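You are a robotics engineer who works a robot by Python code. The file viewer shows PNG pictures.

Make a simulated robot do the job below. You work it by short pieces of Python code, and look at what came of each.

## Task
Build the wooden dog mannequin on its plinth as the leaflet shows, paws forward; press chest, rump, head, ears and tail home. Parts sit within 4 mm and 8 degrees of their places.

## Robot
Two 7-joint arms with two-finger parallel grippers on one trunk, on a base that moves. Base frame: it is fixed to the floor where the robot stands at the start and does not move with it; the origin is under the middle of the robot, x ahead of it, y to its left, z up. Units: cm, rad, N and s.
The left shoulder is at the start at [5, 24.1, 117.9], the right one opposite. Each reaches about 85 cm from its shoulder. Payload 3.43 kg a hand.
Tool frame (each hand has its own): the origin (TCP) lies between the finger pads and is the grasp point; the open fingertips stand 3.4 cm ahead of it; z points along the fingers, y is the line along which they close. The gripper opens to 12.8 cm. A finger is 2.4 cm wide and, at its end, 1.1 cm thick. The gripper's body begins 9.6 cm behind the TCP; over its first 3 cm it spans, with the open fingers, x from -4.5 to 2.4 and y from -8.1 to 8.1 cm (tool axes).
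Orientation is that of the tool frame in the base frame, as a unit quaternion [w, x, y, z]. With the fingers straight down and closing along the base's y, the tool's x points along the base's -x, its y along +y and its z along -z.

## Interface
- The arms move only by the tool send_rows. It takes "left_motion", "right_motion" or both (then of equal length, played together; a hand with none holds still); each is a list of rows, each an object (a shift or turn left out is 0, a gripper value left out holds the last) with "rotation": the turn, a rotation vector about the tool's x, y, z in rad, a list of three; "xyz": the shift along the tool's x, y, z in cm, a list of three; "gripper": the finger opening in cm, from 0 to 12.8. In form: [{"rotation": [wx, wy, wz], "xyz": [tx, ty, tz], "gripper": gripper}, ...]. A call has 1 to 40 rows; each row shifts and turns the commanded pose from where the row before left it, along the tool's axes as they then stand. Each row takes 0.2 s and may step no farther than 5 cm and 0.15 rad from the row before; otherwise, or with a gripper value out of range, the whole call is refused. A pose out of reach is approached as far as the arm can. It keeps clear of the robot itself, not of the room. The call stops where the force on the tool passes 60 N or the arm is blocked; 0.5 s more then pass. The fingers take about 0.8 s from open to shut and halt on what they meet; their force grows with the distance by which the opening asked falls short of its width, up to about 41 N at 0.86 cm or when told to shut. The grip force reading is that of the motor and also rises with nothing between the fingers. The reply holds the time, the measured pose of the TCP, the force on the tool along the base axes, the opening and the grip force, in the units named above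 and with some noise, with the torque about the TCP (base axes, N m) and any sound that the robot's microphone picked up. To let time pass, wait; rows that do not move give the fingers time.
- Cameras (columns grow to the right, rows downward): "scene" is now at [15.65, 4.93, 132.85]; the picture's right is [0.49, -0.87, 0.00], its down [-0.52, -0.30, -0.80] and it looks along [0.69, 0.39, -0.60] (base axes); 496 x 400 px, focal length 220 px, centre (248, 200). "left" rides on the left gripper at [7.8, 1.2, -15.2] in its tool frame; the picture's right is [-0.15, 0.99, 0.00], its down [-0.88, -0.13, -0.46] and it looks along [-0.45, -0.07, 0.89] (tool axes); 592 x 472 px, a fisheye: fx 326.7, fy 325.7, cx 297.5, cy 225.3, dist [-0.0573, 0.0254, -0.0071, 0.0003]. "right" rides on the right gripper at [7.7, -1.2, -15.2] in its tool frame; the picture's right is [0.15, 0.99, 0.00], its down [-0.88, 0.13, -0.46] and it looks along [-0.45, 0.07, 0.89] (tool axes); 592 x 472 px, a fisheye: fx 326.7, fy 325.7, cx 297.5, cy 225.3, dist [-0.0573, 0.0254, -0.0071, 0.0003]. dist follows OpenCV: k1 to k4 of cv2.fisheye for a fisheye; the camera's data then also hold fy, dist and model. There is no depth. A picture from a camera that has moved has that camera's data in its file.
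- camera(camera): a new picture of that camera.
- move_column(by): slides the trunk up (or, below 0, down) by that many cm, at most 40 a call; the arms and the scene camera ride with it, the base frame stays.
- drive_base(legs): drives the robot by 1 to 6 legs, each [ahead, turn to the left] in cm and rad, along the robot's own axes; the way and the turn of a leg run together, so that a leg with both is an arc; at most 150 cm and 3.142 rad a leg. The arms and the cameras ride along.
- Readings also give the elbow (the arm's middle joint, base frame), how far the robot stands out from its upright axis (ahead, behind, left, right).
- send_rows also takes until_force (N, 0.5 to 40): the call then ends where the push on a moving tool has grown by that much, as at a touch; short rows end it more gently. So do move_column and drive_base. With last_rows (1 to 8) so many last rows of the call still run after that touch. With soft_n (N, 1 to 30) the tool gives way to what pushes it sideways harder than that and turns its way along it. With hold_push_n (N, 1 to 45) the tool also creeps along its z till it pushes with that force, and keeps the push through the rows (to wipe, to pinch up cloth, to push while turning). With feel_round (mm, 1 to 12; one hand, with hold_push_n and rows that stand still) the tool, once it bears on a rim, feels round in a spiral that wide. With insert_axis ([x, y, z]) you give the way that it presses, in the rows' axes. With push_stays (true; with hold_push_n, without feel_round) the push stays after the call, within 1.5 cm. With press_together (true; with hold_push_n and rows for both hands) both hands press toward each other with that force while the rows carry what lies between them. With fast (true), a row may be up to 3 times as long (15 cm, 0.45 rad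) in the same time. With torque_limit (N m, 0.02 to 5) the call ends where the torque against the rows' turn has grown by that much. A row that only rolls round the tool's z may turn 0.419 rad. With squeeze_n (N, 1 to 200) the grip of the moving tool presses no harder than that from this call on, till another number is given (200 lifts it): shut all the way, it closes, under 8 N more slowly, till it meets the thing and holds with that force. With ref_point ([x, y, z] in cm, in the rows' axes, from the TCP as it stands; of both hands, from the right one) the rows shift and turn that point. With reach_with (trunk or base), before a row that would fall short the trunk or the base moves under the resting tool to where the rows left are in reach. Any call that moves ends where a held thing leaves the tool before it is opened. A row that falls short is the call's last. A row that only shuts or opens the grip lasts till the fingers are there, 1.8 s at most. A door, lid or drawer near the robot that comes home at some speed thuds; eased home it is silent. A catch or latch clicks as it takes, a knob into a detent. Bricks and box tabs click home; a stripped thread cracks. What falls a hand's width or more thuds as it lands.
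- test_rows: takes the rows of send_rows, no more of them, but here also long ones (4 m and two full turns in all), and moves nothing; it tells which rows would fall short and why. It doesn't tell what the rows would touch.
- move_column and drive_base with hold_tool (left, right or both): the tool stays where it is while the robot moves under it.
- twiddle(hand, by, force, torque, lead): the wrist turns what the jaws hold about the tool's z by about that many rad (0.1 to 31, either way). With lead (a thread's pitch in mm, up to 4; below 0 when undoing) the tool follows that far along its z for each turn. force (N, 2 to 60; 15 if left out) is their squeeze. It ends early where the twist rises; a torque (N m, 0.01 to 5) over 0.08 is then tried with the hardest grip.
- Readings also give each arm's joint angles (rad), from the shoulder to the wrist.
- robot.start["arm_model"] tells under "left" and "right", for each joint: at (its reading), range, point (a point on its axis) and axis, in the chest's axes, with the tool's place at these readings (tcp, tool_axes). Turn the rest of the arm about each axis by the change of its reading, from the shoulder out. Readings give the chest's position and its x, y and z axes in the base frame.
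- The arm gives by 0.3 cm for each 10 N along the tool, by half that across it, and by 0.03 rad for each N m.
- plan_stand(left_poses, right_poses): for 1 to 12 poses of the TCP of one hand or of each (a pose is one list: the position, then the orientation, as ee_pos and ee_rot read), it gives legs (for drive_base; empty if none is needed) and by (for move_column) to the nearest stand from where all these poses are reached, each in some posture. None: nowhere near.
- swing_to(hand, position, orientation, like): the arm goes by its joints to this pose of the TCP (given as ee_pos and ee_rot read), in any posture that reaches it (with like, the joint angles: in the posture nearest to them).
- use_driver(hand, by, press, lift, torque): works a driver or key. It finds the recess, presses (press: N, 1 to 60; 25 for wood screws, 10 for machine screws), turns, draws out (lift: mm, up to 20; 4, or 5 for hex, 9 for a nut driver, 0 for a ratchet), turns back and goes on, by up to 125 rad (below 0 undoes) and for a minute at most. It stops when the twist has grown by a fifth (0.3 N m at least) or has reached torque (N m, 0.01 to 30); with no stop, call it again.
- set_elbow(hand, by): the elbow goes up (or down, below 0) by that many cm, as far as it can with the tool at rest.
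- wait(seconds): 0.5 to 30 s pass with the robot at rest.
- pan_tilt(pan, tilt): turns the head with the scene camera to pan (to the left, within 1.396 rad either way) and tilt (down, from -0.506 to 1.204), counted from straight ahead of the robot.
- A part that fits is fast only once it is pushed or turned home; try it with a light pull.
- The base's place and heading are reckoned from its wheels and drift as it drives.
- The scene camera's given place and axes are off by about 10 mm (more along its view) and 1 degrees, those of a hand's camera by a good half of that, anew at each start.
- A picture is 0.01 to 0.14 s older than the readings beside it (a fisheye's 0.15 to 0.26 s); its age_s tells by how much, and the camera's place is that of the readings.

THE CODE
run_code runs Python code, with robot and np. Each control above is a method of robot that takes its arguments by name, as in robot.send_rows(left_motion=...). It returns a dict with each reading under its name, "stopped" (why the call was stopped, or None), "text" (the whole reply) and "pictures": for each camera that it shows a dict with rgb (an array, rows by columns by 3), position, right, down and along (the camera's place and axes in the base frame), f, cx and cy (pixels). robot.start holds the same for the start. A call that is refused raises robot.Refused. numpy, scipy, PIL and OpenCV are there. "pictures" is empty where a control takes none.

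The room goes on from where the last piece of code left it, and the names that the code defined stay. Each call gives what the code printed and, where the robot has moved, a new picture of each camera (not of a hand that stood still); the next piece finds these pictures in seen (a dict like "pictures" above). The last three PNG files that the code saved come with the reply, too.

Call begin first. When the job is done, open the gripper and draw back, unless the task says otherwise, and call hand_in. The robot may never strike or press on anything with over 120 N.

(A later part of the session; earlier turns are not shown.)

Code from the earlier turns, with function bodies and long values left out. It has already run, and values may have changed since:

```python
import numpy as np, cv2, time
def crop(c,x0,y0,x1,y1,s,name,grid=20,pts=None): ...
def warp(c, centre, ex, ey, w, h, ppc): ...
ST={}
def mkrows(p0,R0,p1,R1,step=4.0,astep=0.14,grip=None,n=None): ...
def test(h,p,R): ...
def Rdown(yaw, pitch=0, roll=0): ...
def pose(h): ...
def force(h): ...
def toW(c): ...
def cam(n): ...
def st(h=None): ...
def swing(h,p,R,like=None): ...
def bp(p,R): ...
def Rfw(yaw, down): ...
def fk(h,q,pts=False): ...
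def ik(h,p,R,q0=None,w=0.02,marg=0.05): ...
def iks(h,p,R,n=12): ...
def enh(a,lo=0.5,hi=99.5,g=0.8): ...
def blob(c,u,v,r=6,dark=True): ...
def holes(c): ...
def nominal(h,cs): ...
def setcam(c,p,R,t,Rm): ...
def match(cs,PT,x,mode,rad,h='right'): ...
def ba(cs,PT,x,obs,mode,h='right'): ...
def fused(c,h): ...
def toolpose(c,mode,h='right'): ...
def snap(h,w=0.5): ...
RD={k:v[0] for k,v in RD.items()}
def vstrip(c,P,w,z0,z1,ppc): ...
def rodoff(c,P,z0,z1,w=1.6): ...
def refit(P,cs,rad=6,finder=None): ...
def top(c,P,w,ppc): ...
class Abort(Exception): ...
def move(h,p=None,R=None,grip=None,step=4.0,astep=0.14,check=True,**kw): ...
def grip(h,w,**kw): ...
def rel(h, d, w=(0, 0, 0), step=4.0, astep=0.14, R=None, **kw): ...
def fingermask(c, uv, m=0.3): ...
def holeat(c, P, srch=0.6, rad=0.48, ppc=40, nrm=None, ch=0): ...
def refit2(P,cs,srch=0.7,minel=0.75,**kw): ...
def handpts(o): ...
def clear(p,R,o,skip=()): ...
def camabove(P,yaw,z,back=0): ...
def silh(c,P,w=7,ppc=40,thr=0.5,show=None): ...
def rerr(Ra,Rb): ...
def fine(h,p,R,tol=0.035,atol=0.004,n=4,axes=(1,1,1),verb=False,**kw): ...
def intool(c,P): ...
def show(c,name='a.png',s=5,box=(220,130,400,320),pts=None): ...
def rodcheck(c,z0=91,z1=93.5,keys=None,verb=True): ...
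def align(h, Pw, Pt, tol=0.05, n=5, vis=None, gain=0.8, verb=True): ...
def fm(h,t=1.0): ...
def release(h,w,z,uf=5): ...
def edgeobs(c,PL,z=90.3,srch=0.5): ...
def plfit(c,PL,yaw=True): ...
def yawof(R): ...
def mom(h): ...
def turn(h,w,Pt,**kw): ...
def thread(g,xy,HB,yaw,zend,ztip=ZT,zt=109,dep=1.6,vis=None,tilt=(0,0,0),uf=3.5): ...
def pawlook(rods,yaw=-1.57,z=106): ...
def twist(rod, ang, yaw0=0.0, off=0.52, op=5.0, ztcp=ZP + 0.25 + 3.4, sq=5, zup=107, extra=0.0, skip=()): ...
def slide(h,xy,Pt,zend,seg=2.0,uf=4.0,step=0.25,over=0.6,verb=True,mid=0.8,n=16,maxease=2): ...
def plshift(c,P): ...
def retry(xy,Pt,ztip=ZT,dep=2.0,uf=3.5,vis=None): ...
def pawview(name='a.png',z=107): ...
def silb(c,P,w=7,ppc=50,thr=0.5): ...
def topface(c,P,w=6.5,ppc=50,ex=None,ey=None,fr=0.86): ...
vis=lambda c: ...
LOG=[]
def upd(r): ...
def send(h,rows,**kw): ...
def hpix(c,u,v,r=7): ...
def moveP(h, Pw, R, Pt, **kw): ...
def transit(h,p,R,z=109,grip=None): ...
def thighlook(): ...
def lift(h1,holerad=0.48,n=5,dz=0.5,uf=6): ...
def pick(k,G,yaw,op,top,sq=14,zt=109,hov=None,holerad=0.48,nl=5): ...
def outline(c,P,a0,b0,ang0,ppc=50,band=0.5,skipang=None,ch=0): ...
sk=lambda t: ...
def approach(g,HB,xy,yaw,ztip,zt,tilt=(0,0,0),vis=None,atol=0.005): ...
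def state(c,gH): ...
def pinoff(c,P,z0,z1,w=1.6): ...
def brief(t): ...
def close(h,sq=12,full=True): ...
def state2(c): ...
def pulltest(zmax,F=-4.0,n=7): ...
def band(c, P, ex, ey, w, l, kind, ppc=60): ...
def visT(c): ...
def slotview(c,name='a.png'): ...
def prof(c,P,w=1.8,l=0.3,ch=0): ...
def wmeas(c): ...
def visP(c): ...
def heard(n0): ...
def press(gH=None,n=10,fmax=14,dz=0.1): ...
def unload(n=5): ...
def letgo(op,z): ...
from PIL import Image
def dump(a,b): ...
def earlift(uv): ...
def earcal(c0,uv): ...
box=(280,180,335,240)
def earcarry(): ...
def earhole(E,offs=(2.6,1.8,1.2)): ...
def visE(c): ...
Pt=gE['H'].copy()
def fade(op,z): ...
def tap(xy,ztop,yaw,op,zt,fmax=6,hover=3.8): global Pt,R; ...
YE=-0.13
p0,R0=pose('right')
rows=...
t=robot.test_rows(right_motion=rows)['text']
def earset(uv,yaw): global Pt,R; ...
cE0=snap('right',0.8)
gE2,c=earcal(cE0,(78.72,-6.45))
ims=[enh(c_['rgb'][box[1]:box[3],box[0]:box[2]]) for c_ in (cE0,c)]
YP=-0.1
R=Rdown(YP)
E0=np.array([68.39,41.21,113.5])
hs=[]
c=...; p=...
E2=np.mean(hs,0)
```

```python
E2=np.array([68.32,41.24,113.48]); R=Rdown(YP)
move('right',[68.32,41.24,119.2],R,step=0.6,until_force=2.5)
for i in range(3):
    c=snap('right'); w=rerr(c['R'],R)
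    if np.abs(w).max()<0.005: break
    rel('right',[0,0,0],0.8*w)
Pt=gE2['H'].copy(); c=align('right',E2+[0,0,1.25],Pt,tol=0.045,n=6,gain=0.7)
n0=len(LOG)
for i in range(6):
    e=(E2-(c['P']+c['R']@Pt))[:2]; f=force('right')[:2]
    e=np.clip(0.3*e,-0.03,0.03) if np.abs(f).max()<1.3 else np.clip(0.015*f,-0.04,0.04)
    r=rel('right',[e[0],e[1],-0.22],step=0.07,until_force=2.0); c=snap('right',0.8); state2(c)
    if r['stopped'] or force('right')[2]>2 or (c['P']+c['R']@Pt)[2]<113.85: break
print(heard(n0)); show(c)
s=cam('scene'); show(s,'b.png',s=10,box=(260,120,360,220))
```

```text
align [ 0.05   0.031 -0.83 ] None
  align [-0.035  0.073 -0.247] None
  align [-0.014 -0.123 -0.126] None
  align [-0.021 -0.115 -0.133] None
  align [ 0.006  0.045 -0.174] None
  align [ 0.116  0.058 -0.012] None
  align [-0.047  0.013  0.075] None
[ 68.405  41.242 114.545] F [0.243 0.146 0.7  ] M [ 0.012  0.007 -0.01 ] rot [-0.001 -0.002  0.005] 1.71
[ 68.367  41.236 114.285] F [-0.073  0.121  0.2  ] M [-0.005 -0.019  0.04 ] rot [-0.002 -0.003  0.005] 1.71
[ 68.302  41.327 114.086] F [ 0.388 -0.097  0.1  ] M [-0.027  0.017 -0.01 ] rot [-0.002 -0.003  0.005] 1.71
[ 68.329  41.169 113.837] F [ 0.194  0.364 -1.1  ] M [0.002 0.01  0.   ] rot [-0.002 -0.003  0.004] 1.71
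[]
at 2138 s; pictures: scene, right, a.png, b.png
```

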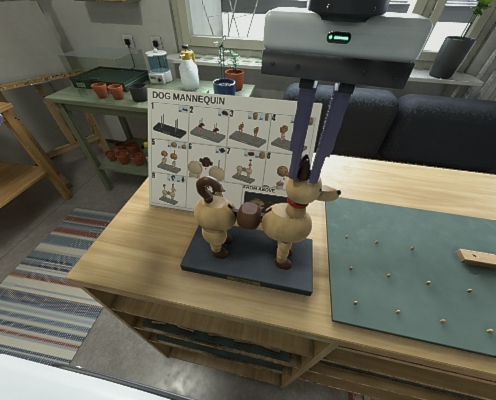

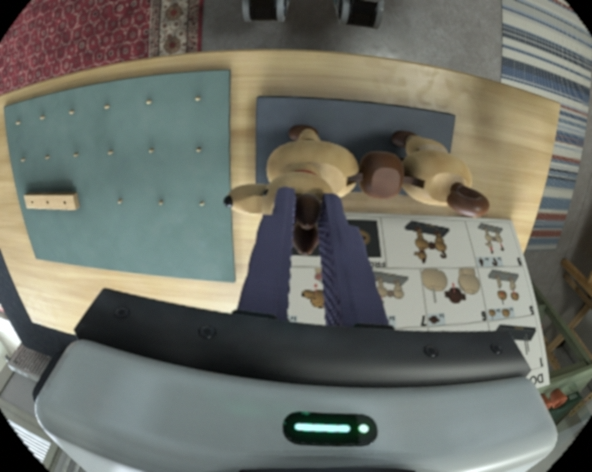

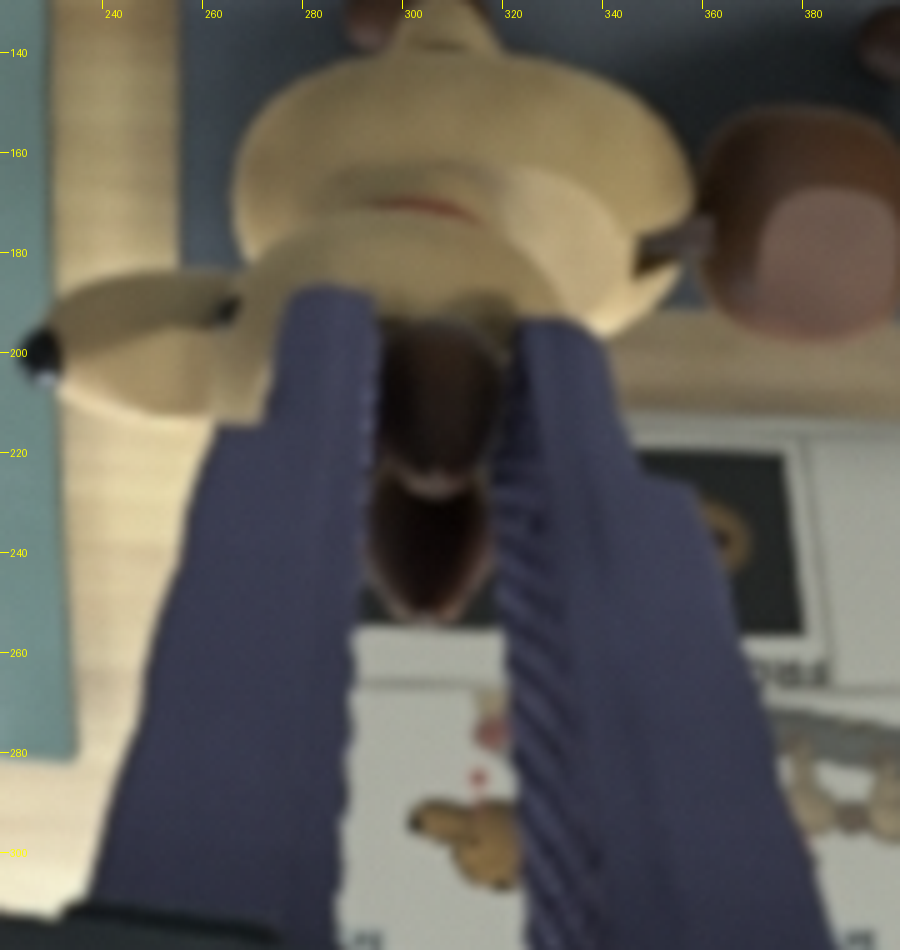

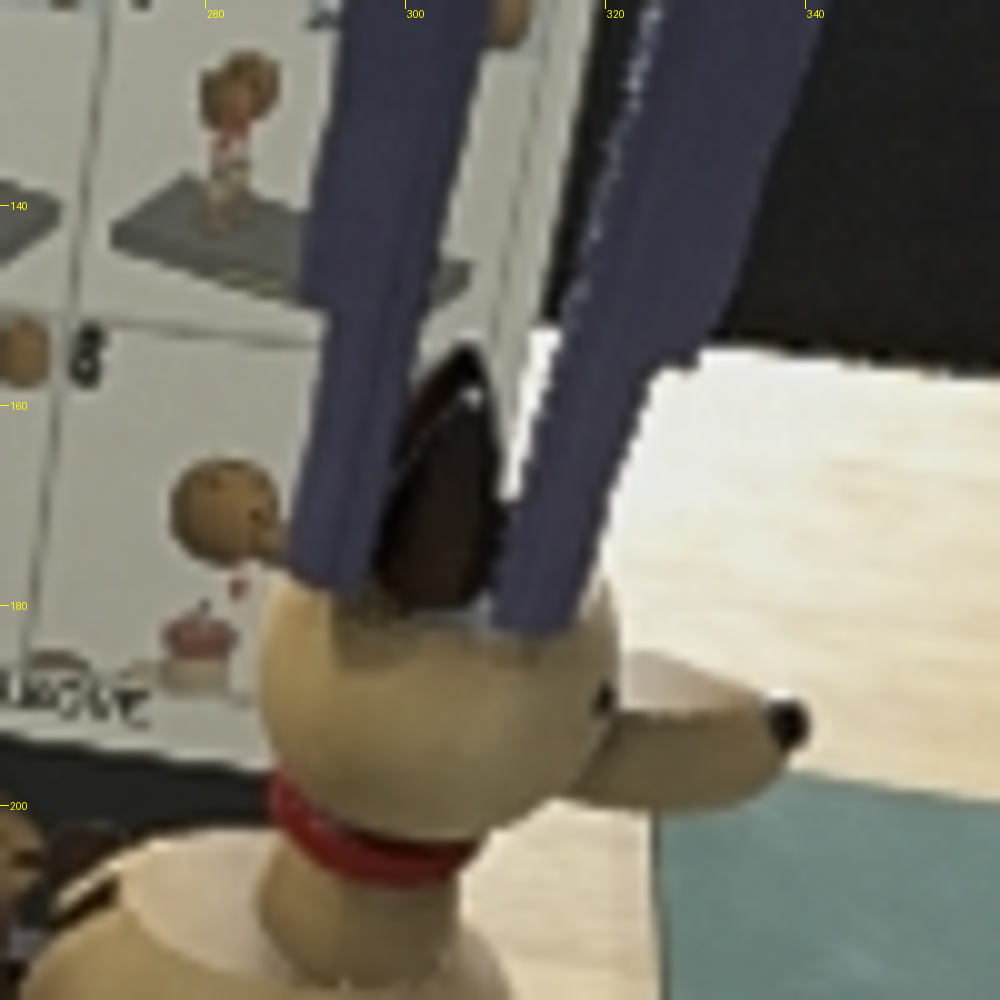

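```python
n0=len(LOG)
rel('right',[0,0.02,-0.15],step=0.06,until_force=2.0); c=snap('right',0.8); state2(c)
grip('right',0,squeeze_n=10); c=snap('right',1.0); state2(c); print(ST['right_gripper_force'])
for i in range(8):
    f=force('right')[:2]; e=np.where(np.abs(f)>1.1,np.clip(0.015*f,-0.04,0.04),0)
    rel('right',[e[0],e[1],-0.07],step=0.04); c=snap('right',0.8); state2(c)
    if force('right')[2]>4 or heard(n0): break
print(heard(n0))
```

```text
[ 68.288  41.257 113.655] F [-0.388  0.097  0.7  ] M [-0.007 -0.029  0.   ] rot [-0.002 -0.003  0.004] 1.71
[ 68.373  41.201 113.607] F [ 0.243  0.146 -0.2  ] M [-0.007  0.012  0.01 ] rot [-0.003  0.003  0.005] 1.75
11.2
[ 68.374  41.196 113.608] F [ 0.558 -0.243  0.8  ] M [ 0.027 -0.017  0.03 ] rot [-0.003  0.003  0.005] 1.75
[ 68.374  41.196 113.608] F [ 0.194 -0.461 -0.8  ] M [-0.012 -0.007  0.02 ] rot [-0.003  0.003  0.005] 1.75
[ 68.326  41.282 113.454] F [-0.121 -0.485  0.6  ] M [0.029 0.034 0.02 ] rot [-0.003  0.002  0.005] 1.75
[ 68.326  41.247 113.422] F [-1.188 -0.631  0.   ] M [ 0.012 -0.034 -0.01 ] rot [-0.004  0.002  0.004] 1.75
[ 68.328  41.248 113.43 ] F [-0.485  0.121 -0.3  ] M [-0.022 -0.005  0.   ] rot [-0.004  0.002  0.004] 1.75
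[ 68.327  41.248 113.424] F [-0.534 -0.073  0.   ] M [ 0.    0.   -0.02] rot [-0.004  0.002  0.004] 1.75
   SOUND heard: snap
[ 68.258  41.208 113.432] F [ 0.17  -0.558  2.7  ] M [-0.012 -0.007 -0.02 ] rot [-0.002  0.004  0.005] 1.75
['heard: snap']
at 2151 s; pictures: scene, right
```

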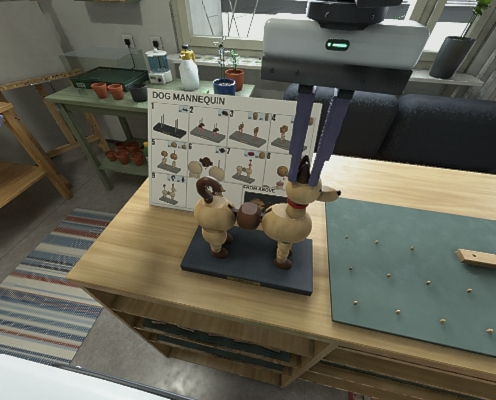

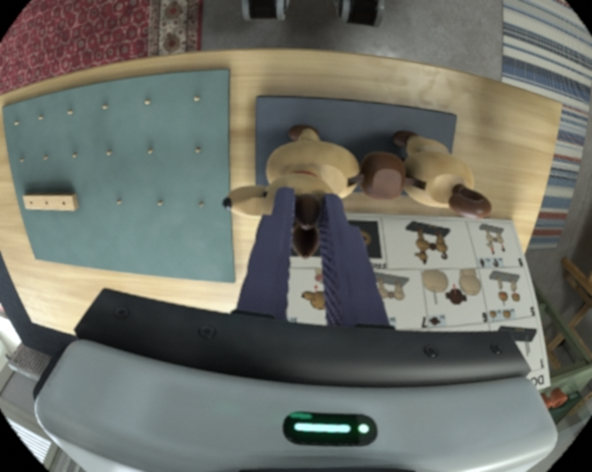

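```python
fade(2.9,123)
p,R=camabove([69.4,44.5],-np.pi/2,123); print(p)
transit('right',p,R,123); FV={}; FV['top']=snap('right',1.0)
a=enh(top(FV['top'],[69.4,44.0,104.7],14,70)).copy()
for x in range(0,980,70): a[::4,x]=255; a[x,::4]=255
Image.fromarray(a).save('a.png')
s=cam('scene'); show(s,'b.png',s=7,box=(240,130,380,290))
```

```text
[ 68.274  41.22  113.432] F [-0.049 -0.194  2.6  ] M [-0.019  0.046  0.   ] rot [-0.002  0.005  0.006] 1.79
   4.7 []
[ 68.274  41.221 113.43 ] F [-0.121  0.752  1.8  ] M [0.022 0.005 0.   ] rot [-0.002  0.005  0.006] 1.79
   4.8 []
opened 2.85 [ 0.194  0.364 -0.8  ]
sounds []
[ 70.85   36.354 123.   ]
at 2163 s; pictures: scene, right, a.png, b.png
```

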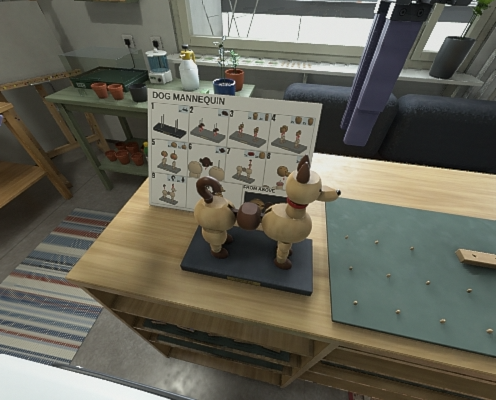

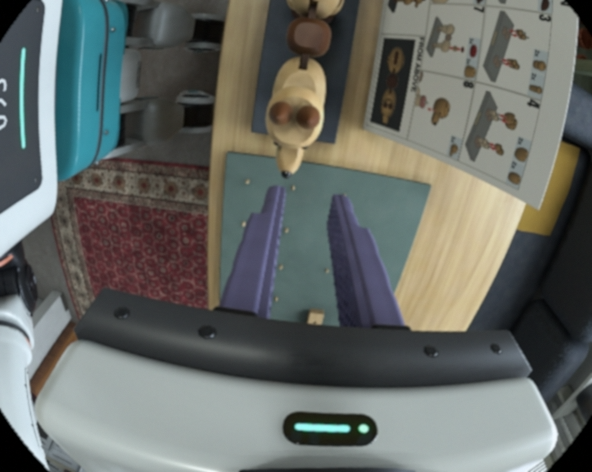

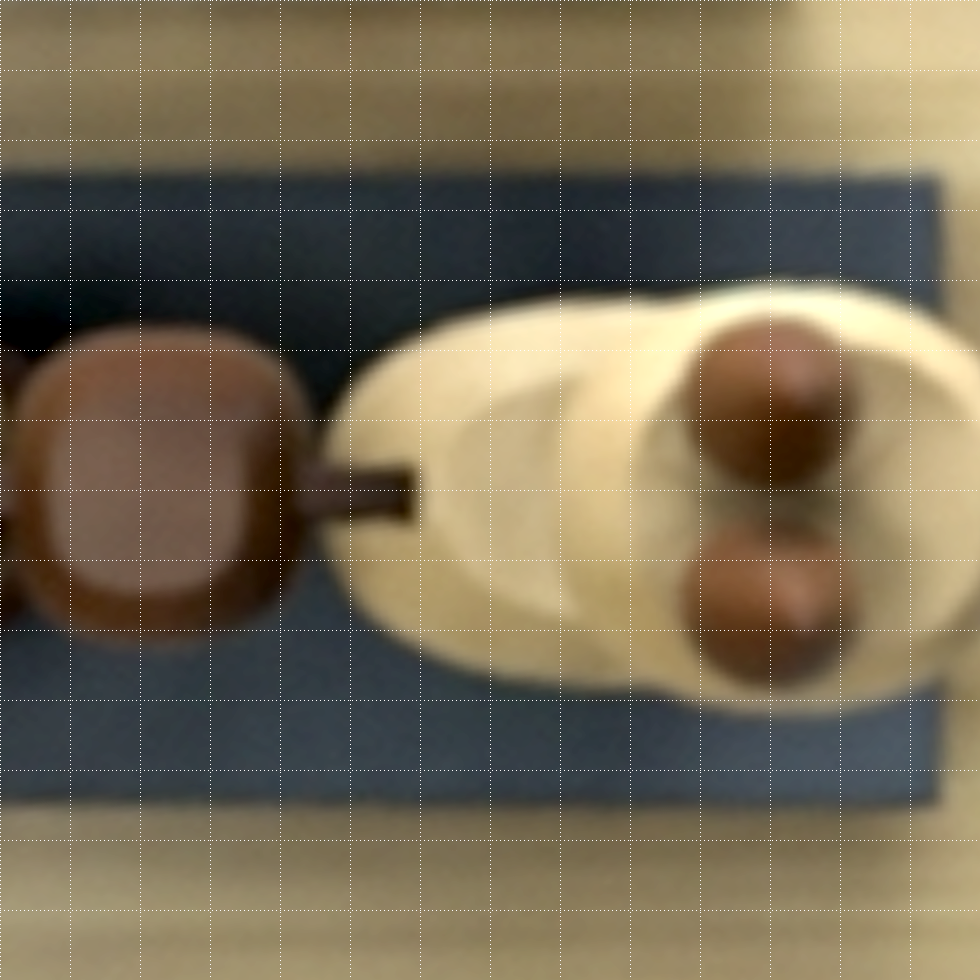

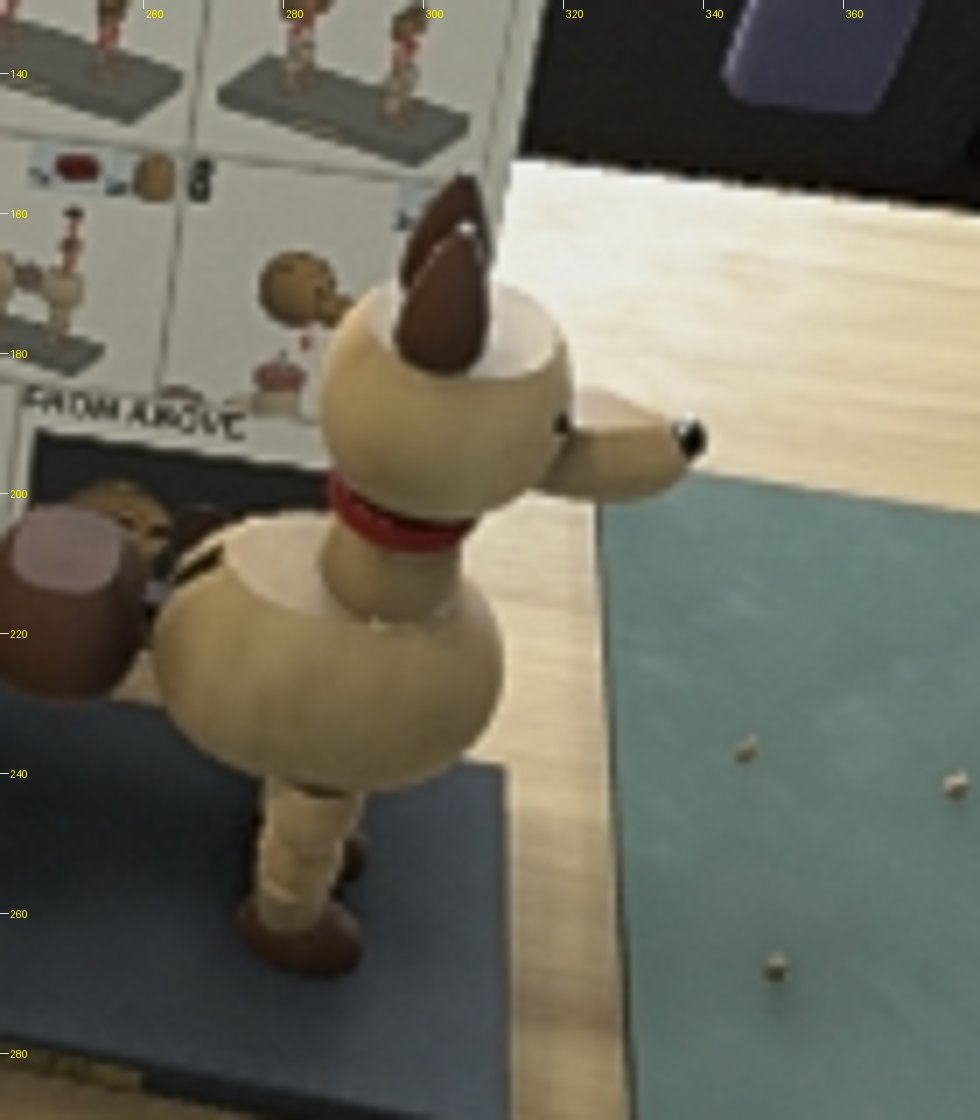

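```python
grip('right',0,squeeze_n=10)
R=Rdown(-np.pi/2); Pt=np.array([0,0,3.4]); n0=len(LOG)
move('right',[69.38,44.95,123],R,step=2); move('right',[69.38,44.95,118],R,step=1.0)
for i in range(3):
    c=snap('right'); w=rerr(c['R'],R)
    if np.abs(w).max()<0.005: break
    rel('right',[0,0,0],0.8*w)
c=align('right',[69.38,44.95,114.5],Pt,tol=0.08,n=3,gain=0.8)
r=rel('right',[0,0,-8.3],step=0.4,until_force=1.8); c=snap('right',0.8); state2(c); print(heard(n0))
s=cam('scene'); show(s,'b.png',s=6,box=(220,100,380,260))
```

```text
align [ 0.1    0.249 -0.225] None
  align [ 0.041  0.016 -0.085] None
[ 69.365  45.005 106.114] F [ 0.849 -0.315  0.8  ] M [ 0.012  0.007 -0.01 ] rot [ 0.001 -0.002  0.   ] 0.01
[]
at 2175 s; pictures: scene, right, b.png
```

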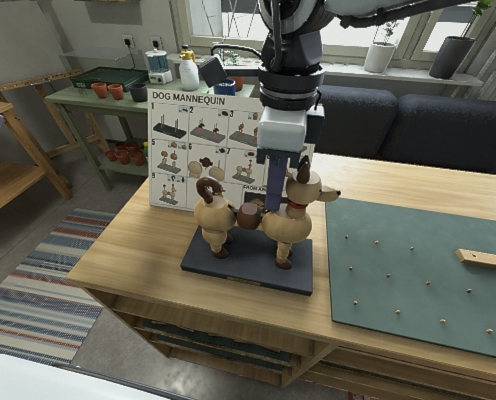

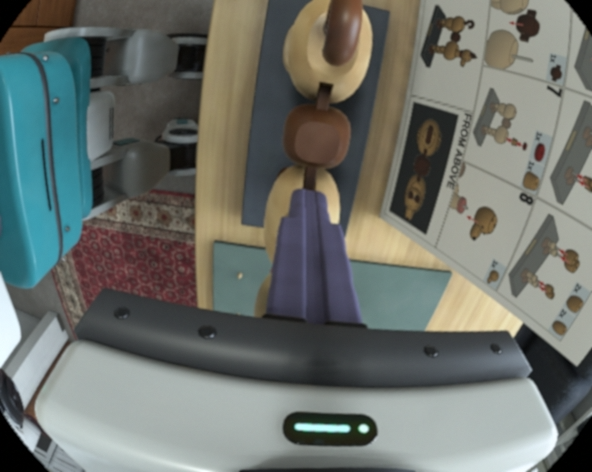

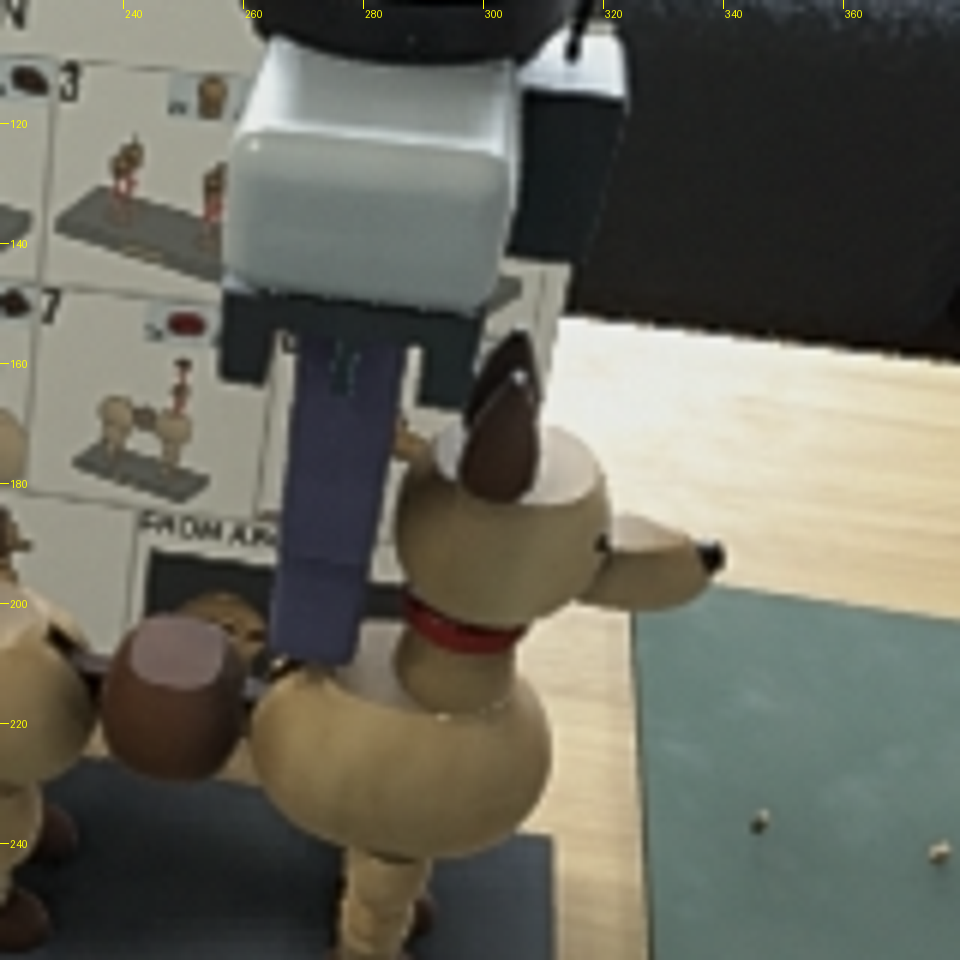

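```python
n0=len(LOG)
r=rel('right',[0,-0.1,-0.8],step=0.1,until_force=1.8); c=snap('right',0.8); state2(c)
for i in range(4):
    r=rel('right',[0,0,-0.3],step=0.06,until_force=2.0); c=snap('right',0.8); state2(c)
    if r['stopped'] or force('right')[2]>2: break
for i in range(8):
    if force('right')[2]>4.5 or (heard(n0) and force('right')[2]>2): break
    rel('right',[0,0,-0.07],step=0.04); c=snap('right',0.8); state2(c)
print(heard(n0))
s=cam('scene'); show(s,'b.png',s=6,box=(220,100,380,260))
```

```text
SOUND heard: snap
   STOP stopped in row 8 (right hand): the force on the tool changed by as much as 
[ 69.354  44.958 105.633] F [0.631 0.048 2.6  ] M [ 0.005  0.019 -0.02 ] rot [0.    0.    0.001] 0.01
   STOP stopped in row 4 (right hand): the force on the tool changed by as much as 
[ 69.356  44.958 105.63 ] F [ 1.237 -0.825 -0.2  ] M [ 0.007 -0.012  0.03 ] rot [-0. -0.  0.] 0.01
[ 69.37   44.968 105.639] F [0.606 0.364 1.8  ] M [-0.036  0.019 -0.02 ] rot [-0.     0.     0.001] 0.01
[ 69.355  44.989 105.645] F [0.315 1.261 3.4  ] M [ 0.007  0.029 -0.02 ] rot [-0.003  0.001  0.   ] 0.01
['heard: snap']
at 2182 s; pictures: scene, right, b.png
```

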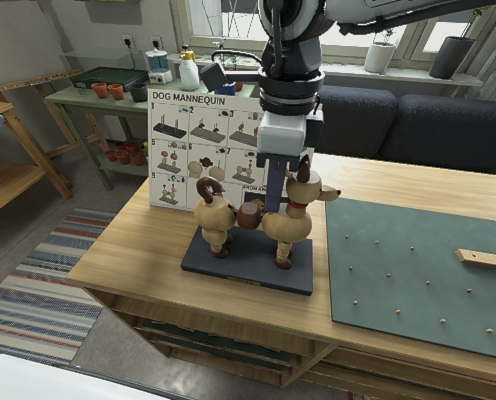

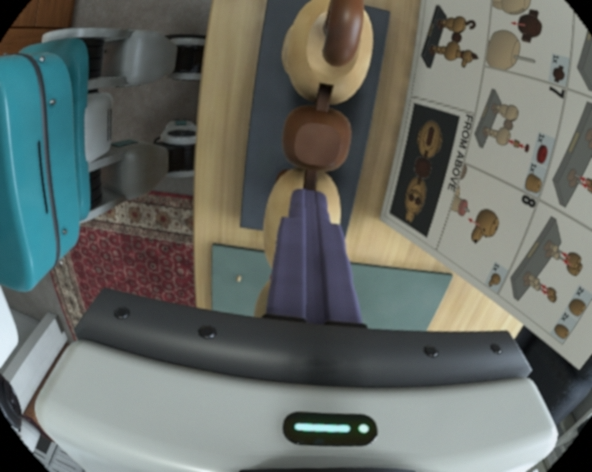

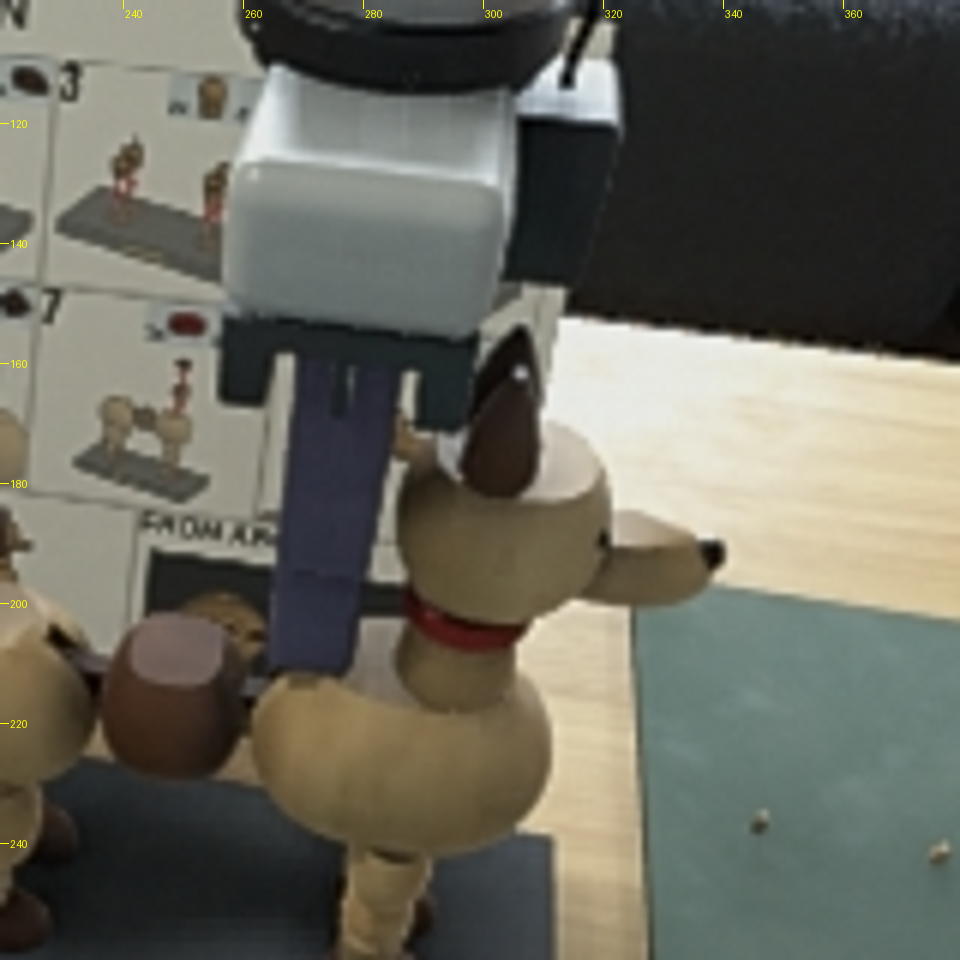

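```python
n0=len(LOG)
rel('right',[0,0,0.6],step=0.1); r=rel('right',[0,0.2,12.5],step=0.6,until_force=2.5); print(r['stopped'],pose('right')[0],heard(n0))
R=Rdown(-np.pi/2); move('right',[69.4,45,123.5],R,step=1)
p,R=camabove([69.4,41.2],0,123.5); transit('right',p,R,123.5); FV['ears']=snap('right',1.0); print(FV['ears']['position'])
a=np.hstack([enh(top(FV['ears'],[69.4,41.2,z_],6,100)) for z_ in (114.1,116.75)]).copy()
for x in range(0,1200,100): a[::4,x]=255
for x in range(0,600,100): a[x,::4]=255
Image.fromarray(a).save('a.png')
```

```text
None [ 69.211  45.202 122.06 ] []
[ 69.268  41.052 139.494]
at 2194 s; pictures: scene, right, a.png
```

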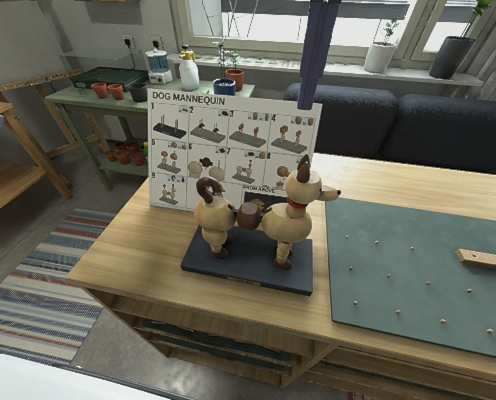

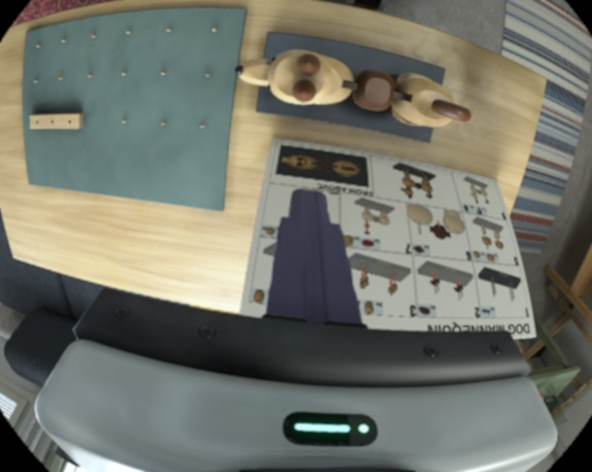

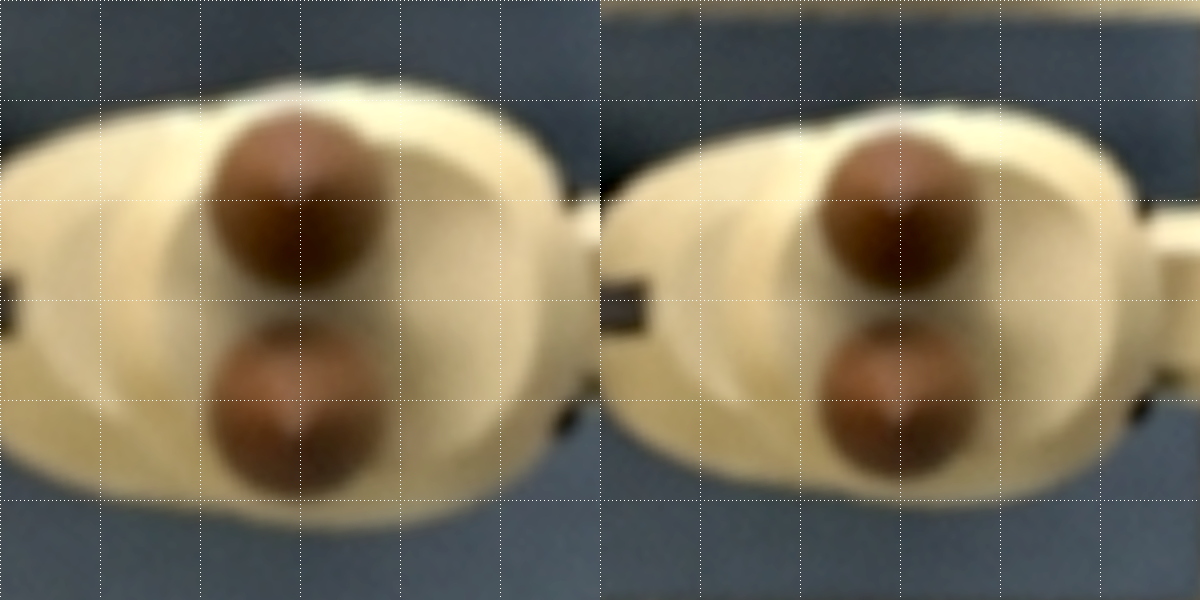

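```python
c=tap((70.8,41.62),116.8,0,0,123,fmax=3.2,hover=0.8)
s=cam('scene'); show(s,'b.png',s=7,box=(240,120,380,280))
```

```text
[ 70.827  41.567 117.203] F [ 0.412 -0.412  0.   ] M [ 0.005 -0.022  0.   ] rot [ 0.002  0.001 -0.001] 0.01
[ 70.778  41.585 116.94 ] F [-0.461 -0.606  0.5  ] M [ 0.019 -0.005  0.01 ] rot [ 0.002  0.    -0.001] 0.01
[ 70.755  41.612 116.683] F [-0.437 -0.509  0.5  ] M [-0.007 -0.029  0.   ] rot [ 0.002  0.001 -0.001] 0.01
   STOP stopped in row 2 (right hand): the force on the tool changed by as much as 
[ 70.821  41.627 116.644] F [ 0.485 -0.534 -0.7  ] M [-0.007  0.012 -0.01 ] rot [ 0.002  0.001 -0.001] 0.01
[ 70.813  41.623 116.623] F [ 1.334 -0.024  2.2  ] M [-0.019 -0.036 -0.03 ] rot [ 0.001  0.001 -0.   ] 0.01
[ 70.764  41.585 116.634] F [0.364 0.631 4.8  ] M [-0.017 -0.027  0.02 ] rot [ 0.001  0.001 -0.   ] 0.01
sounds []
at 2211 s; pictures: scene, right, b.png
```

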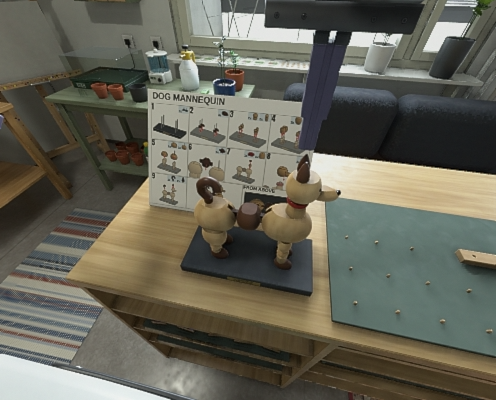

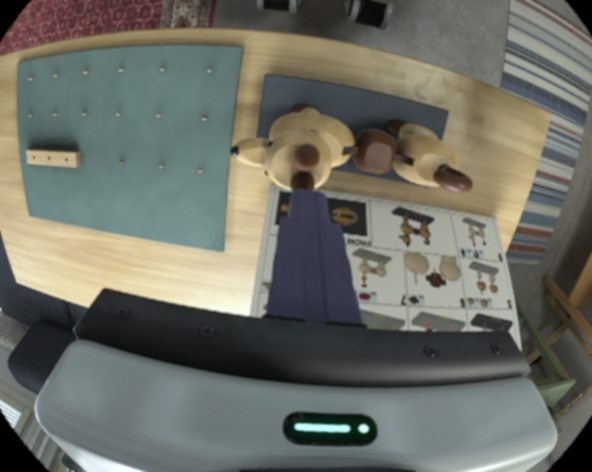

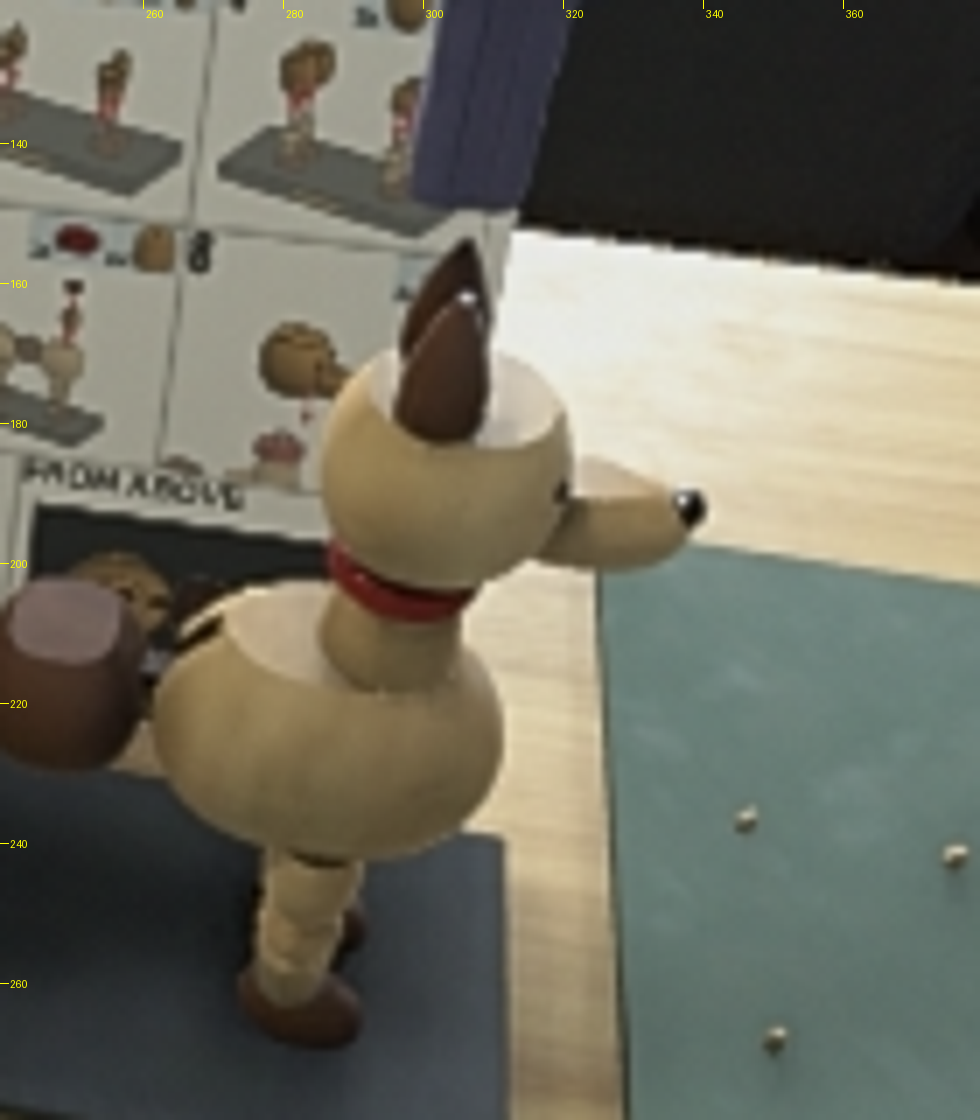

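```python
move('right',[70.8,41.6,122],Rdown(0),step=0.5)
c=tap((69.38,41.22),113.5,0,2.4,122,fmax=7,hover=4.0)
```

```text
[ 69.415  41.304 113.902] F [ 0.121 -0.34  -0.2  ] M [-0.019  0.005  0.01 ] rot [-0.006  0.001 -0.001] 2.38
[ 69.395  41.215 113.588] F [0.412 0.825 0.9  ] M [-0.012 -0.007  0.   ] rot [-0.005  0.    -0.001] 2.38
   STOP stopped in row 3 (right hand): the force on the tool changed by as much as 
[ 69.38   41.185 113.601] F [0.8   0.315 0.8  ] M [-0.019  0.005  0.   ] rot [-0.006 -0.    -0.001] 2.38
[ 69.388  41.179 113.599] F [ 0.146 -0.243  2.4  ] M [-0.068 -0.024  0.05 ] rot [-0.005  0.001 -0.001] 2.38
[ 69.474  41.267 113.617] F [-0.922  0.024  3.1  ] M [-0.082  0.041 -0.06 ] rot [-0.004 -0.003 -0.001] 2.38
[ 69.344  41.224 113.579] F [1.188 0.631 4.7  ] M [-0.119  0.019 -0.04 ] rot [-0.003 -0.    -0.001] 2.38
[ 69.382  41.255 113.606] F [-1.164  0.291  7.   ] M [-0.162  0.01   0.   ] rot [-0.002 -0.001 -0.001] 2.38
[ 69.39   41.247 113.597] F [0.946 0.485 9.7  ] M [-0.177  0.034  0.01 ] rot [-0.002  0.001 -0.001] 2.38
sounds []
at 2236 s; pictures: scene, right
```

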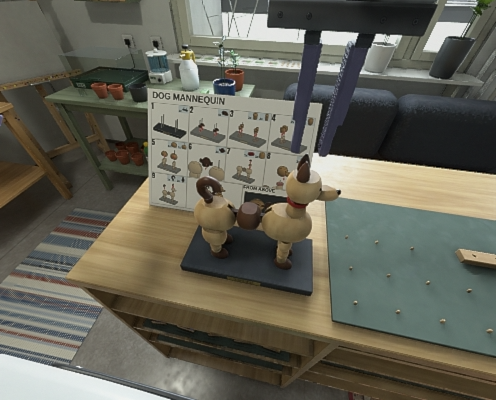

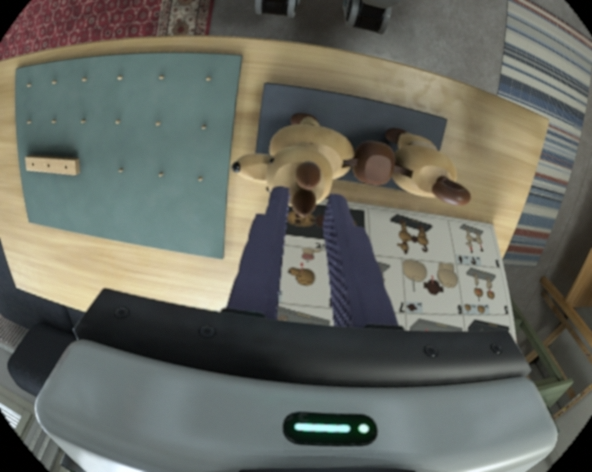

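```python
print(RD)
n0=len(LOG); R=Rdown(-np.pi/2)
move('right',[69.4,41.2,124],Rdown(0),step=1); transit('right',[79.5,42,124],R,124,grip=3.0)
print(clear([79.5,42,112.5],R,3.0))
move('right',[79.5,42,112.5],R,step=1.5); FV['far']=snap('right',1.0)
move('right',[79.5,42,124],R,step=2); move('right',[60.5,42,124],R,step=3); move('right',[60.5,42,112.5],R,step=1.5); FV['near']=snap('right',1.0)
ims=[]
for k,u_ in (('far',71),('near',67.8)):
    c=FV[k]; print(c['position']); a=enh(warp(c,[u_,48.5,91.0],[0,-1,0],[-1,0,0],22,8,60),g=0.6).copy(); ims.append(a)
Image.fromarray(np.vstack(ims)).save('a.png'); print(heard(n0))
```

```text
{'FN': array([ 67.793,  41.647, 101.047]), 'FF': array([ 71.007,  41.625, 101.178]), 'HN': array([ 67.428,  55.583, 101.077]), 'HF': array([ 71.382,  55.567, 101.174])}
[(4.03, 'headdog'), (4.58, 'cheston'), (5.07, 'collaron')]
[ 78.225  49.805 128.513]
[ 58.869  50.064 128.408]
[]
at 2250 s; pictures: scene, right, a.png
```

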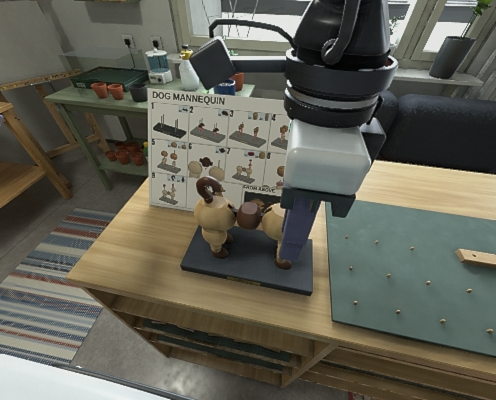

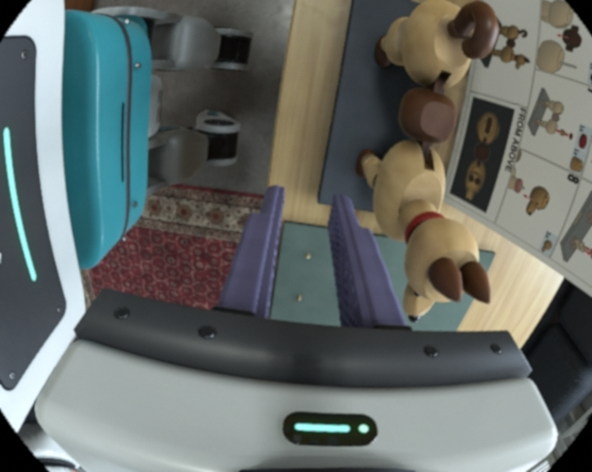

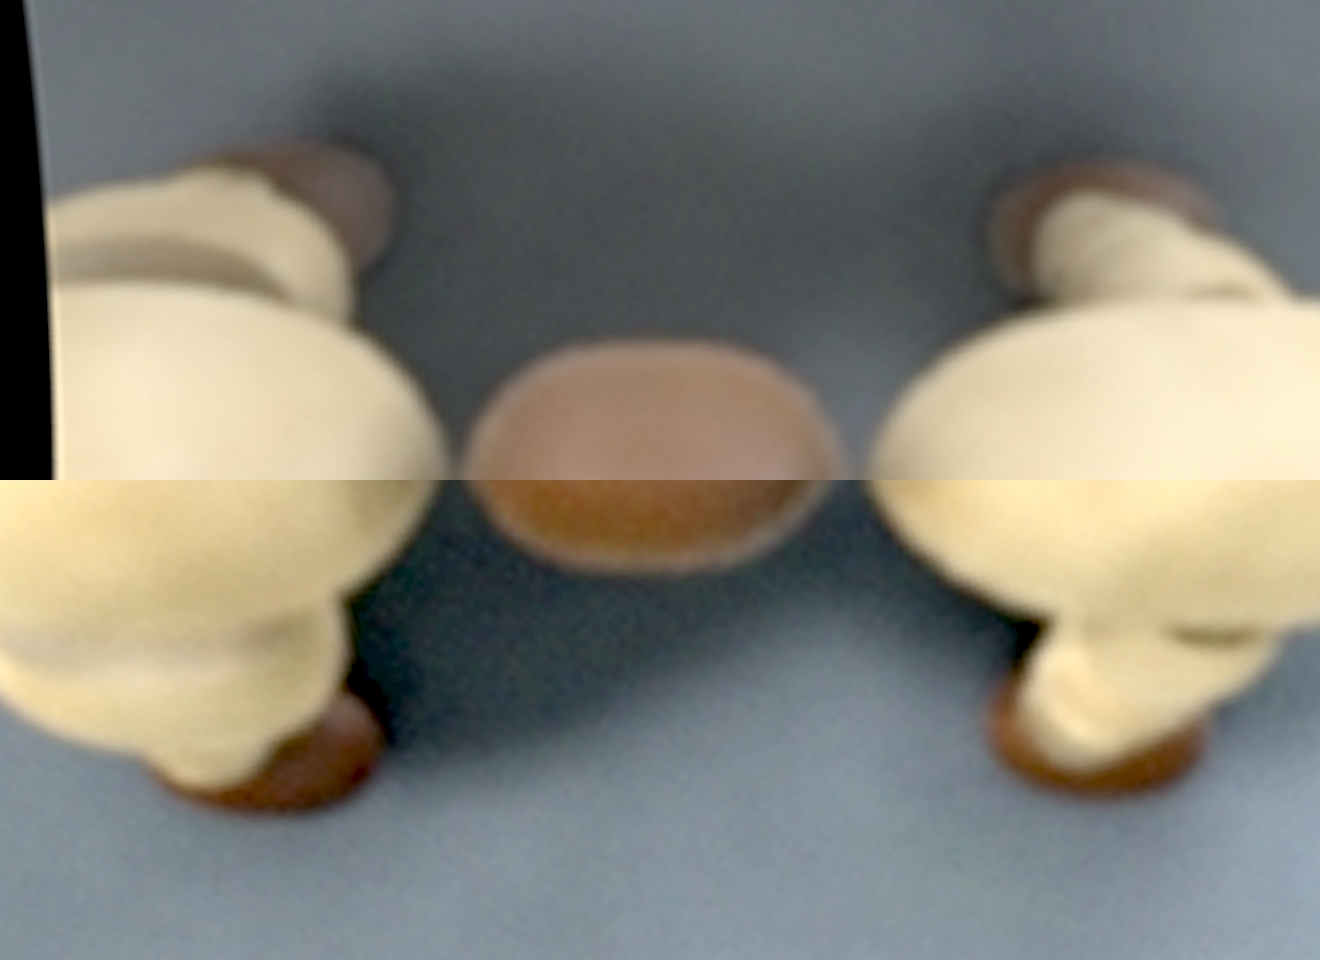

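```python
R=Rdown(-np.pi/2); n0=len(LOG)
move('right',[60.5,34,108],R,step=2); FV['near2']=snap('right',1.0)
move('right',[62,23,106],R,step=2); FV['near3']=snap('right',1.0)
move('right',[70.8,21,106],R,step=2); FV['front']=snap('right',1.0)
move('right',[79,23,106],R,step=2); FV['far3']=snap('right',1.0)
print(clear([79.5,33,110],R,3.0))
move('right',[79.5,33,110],R,step=2); FV['far2']=snap('right',1.0)
move('right',[76,20,112],R,step=2)
print(heard(n0))
def pawimg(k,rod,ang=0):
    c=FV[k]; P=np.r_[RD[rod][:2],91.0]; ppc=60; w=6
    a=enh(top(c,P,w,ppc),g=0.6).copy(); t=np.linspace(0,2*np.pi,40)
    x=0.5+1.87*np.cos(t); y=1.24*np.sin(t)
    for xx,yy in zip(x,y): cv2.circle(a,(int(round((w/2+xx)*ppc)),int(round((w/2+yy)*ppc))),1,(255,255,0),-1)
    return a
rows=[np.hstack([pawimg(k,r_) for k,r_ in L]) for L in ([('far','HF'),('far2','HF'),('far2','FF'),('far3','FF')],[('near','HN'),('near2','HN'),('near2','FN'),('near3','FN')],[('far3','HF'),('near3','HN'),('front','FF'),('front','FN')])]
Image.fromarray(np.vstack(rows)).save('a.png')
```

```text
[(5.64, 'headdog'), (6.15, 'cheston'), (7.64, 'collaron')]
[]
code13:6: RuntimeWarning: divide by zero encountered in divide
  a=a.astype(float); l,h=np.percentile(a,[lo,hi]); return (255*np.clip((a-l)/(h-l),0,1)**g).astype(np.uint8)
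at 2264 s; pictures: scene, right, a.png
```

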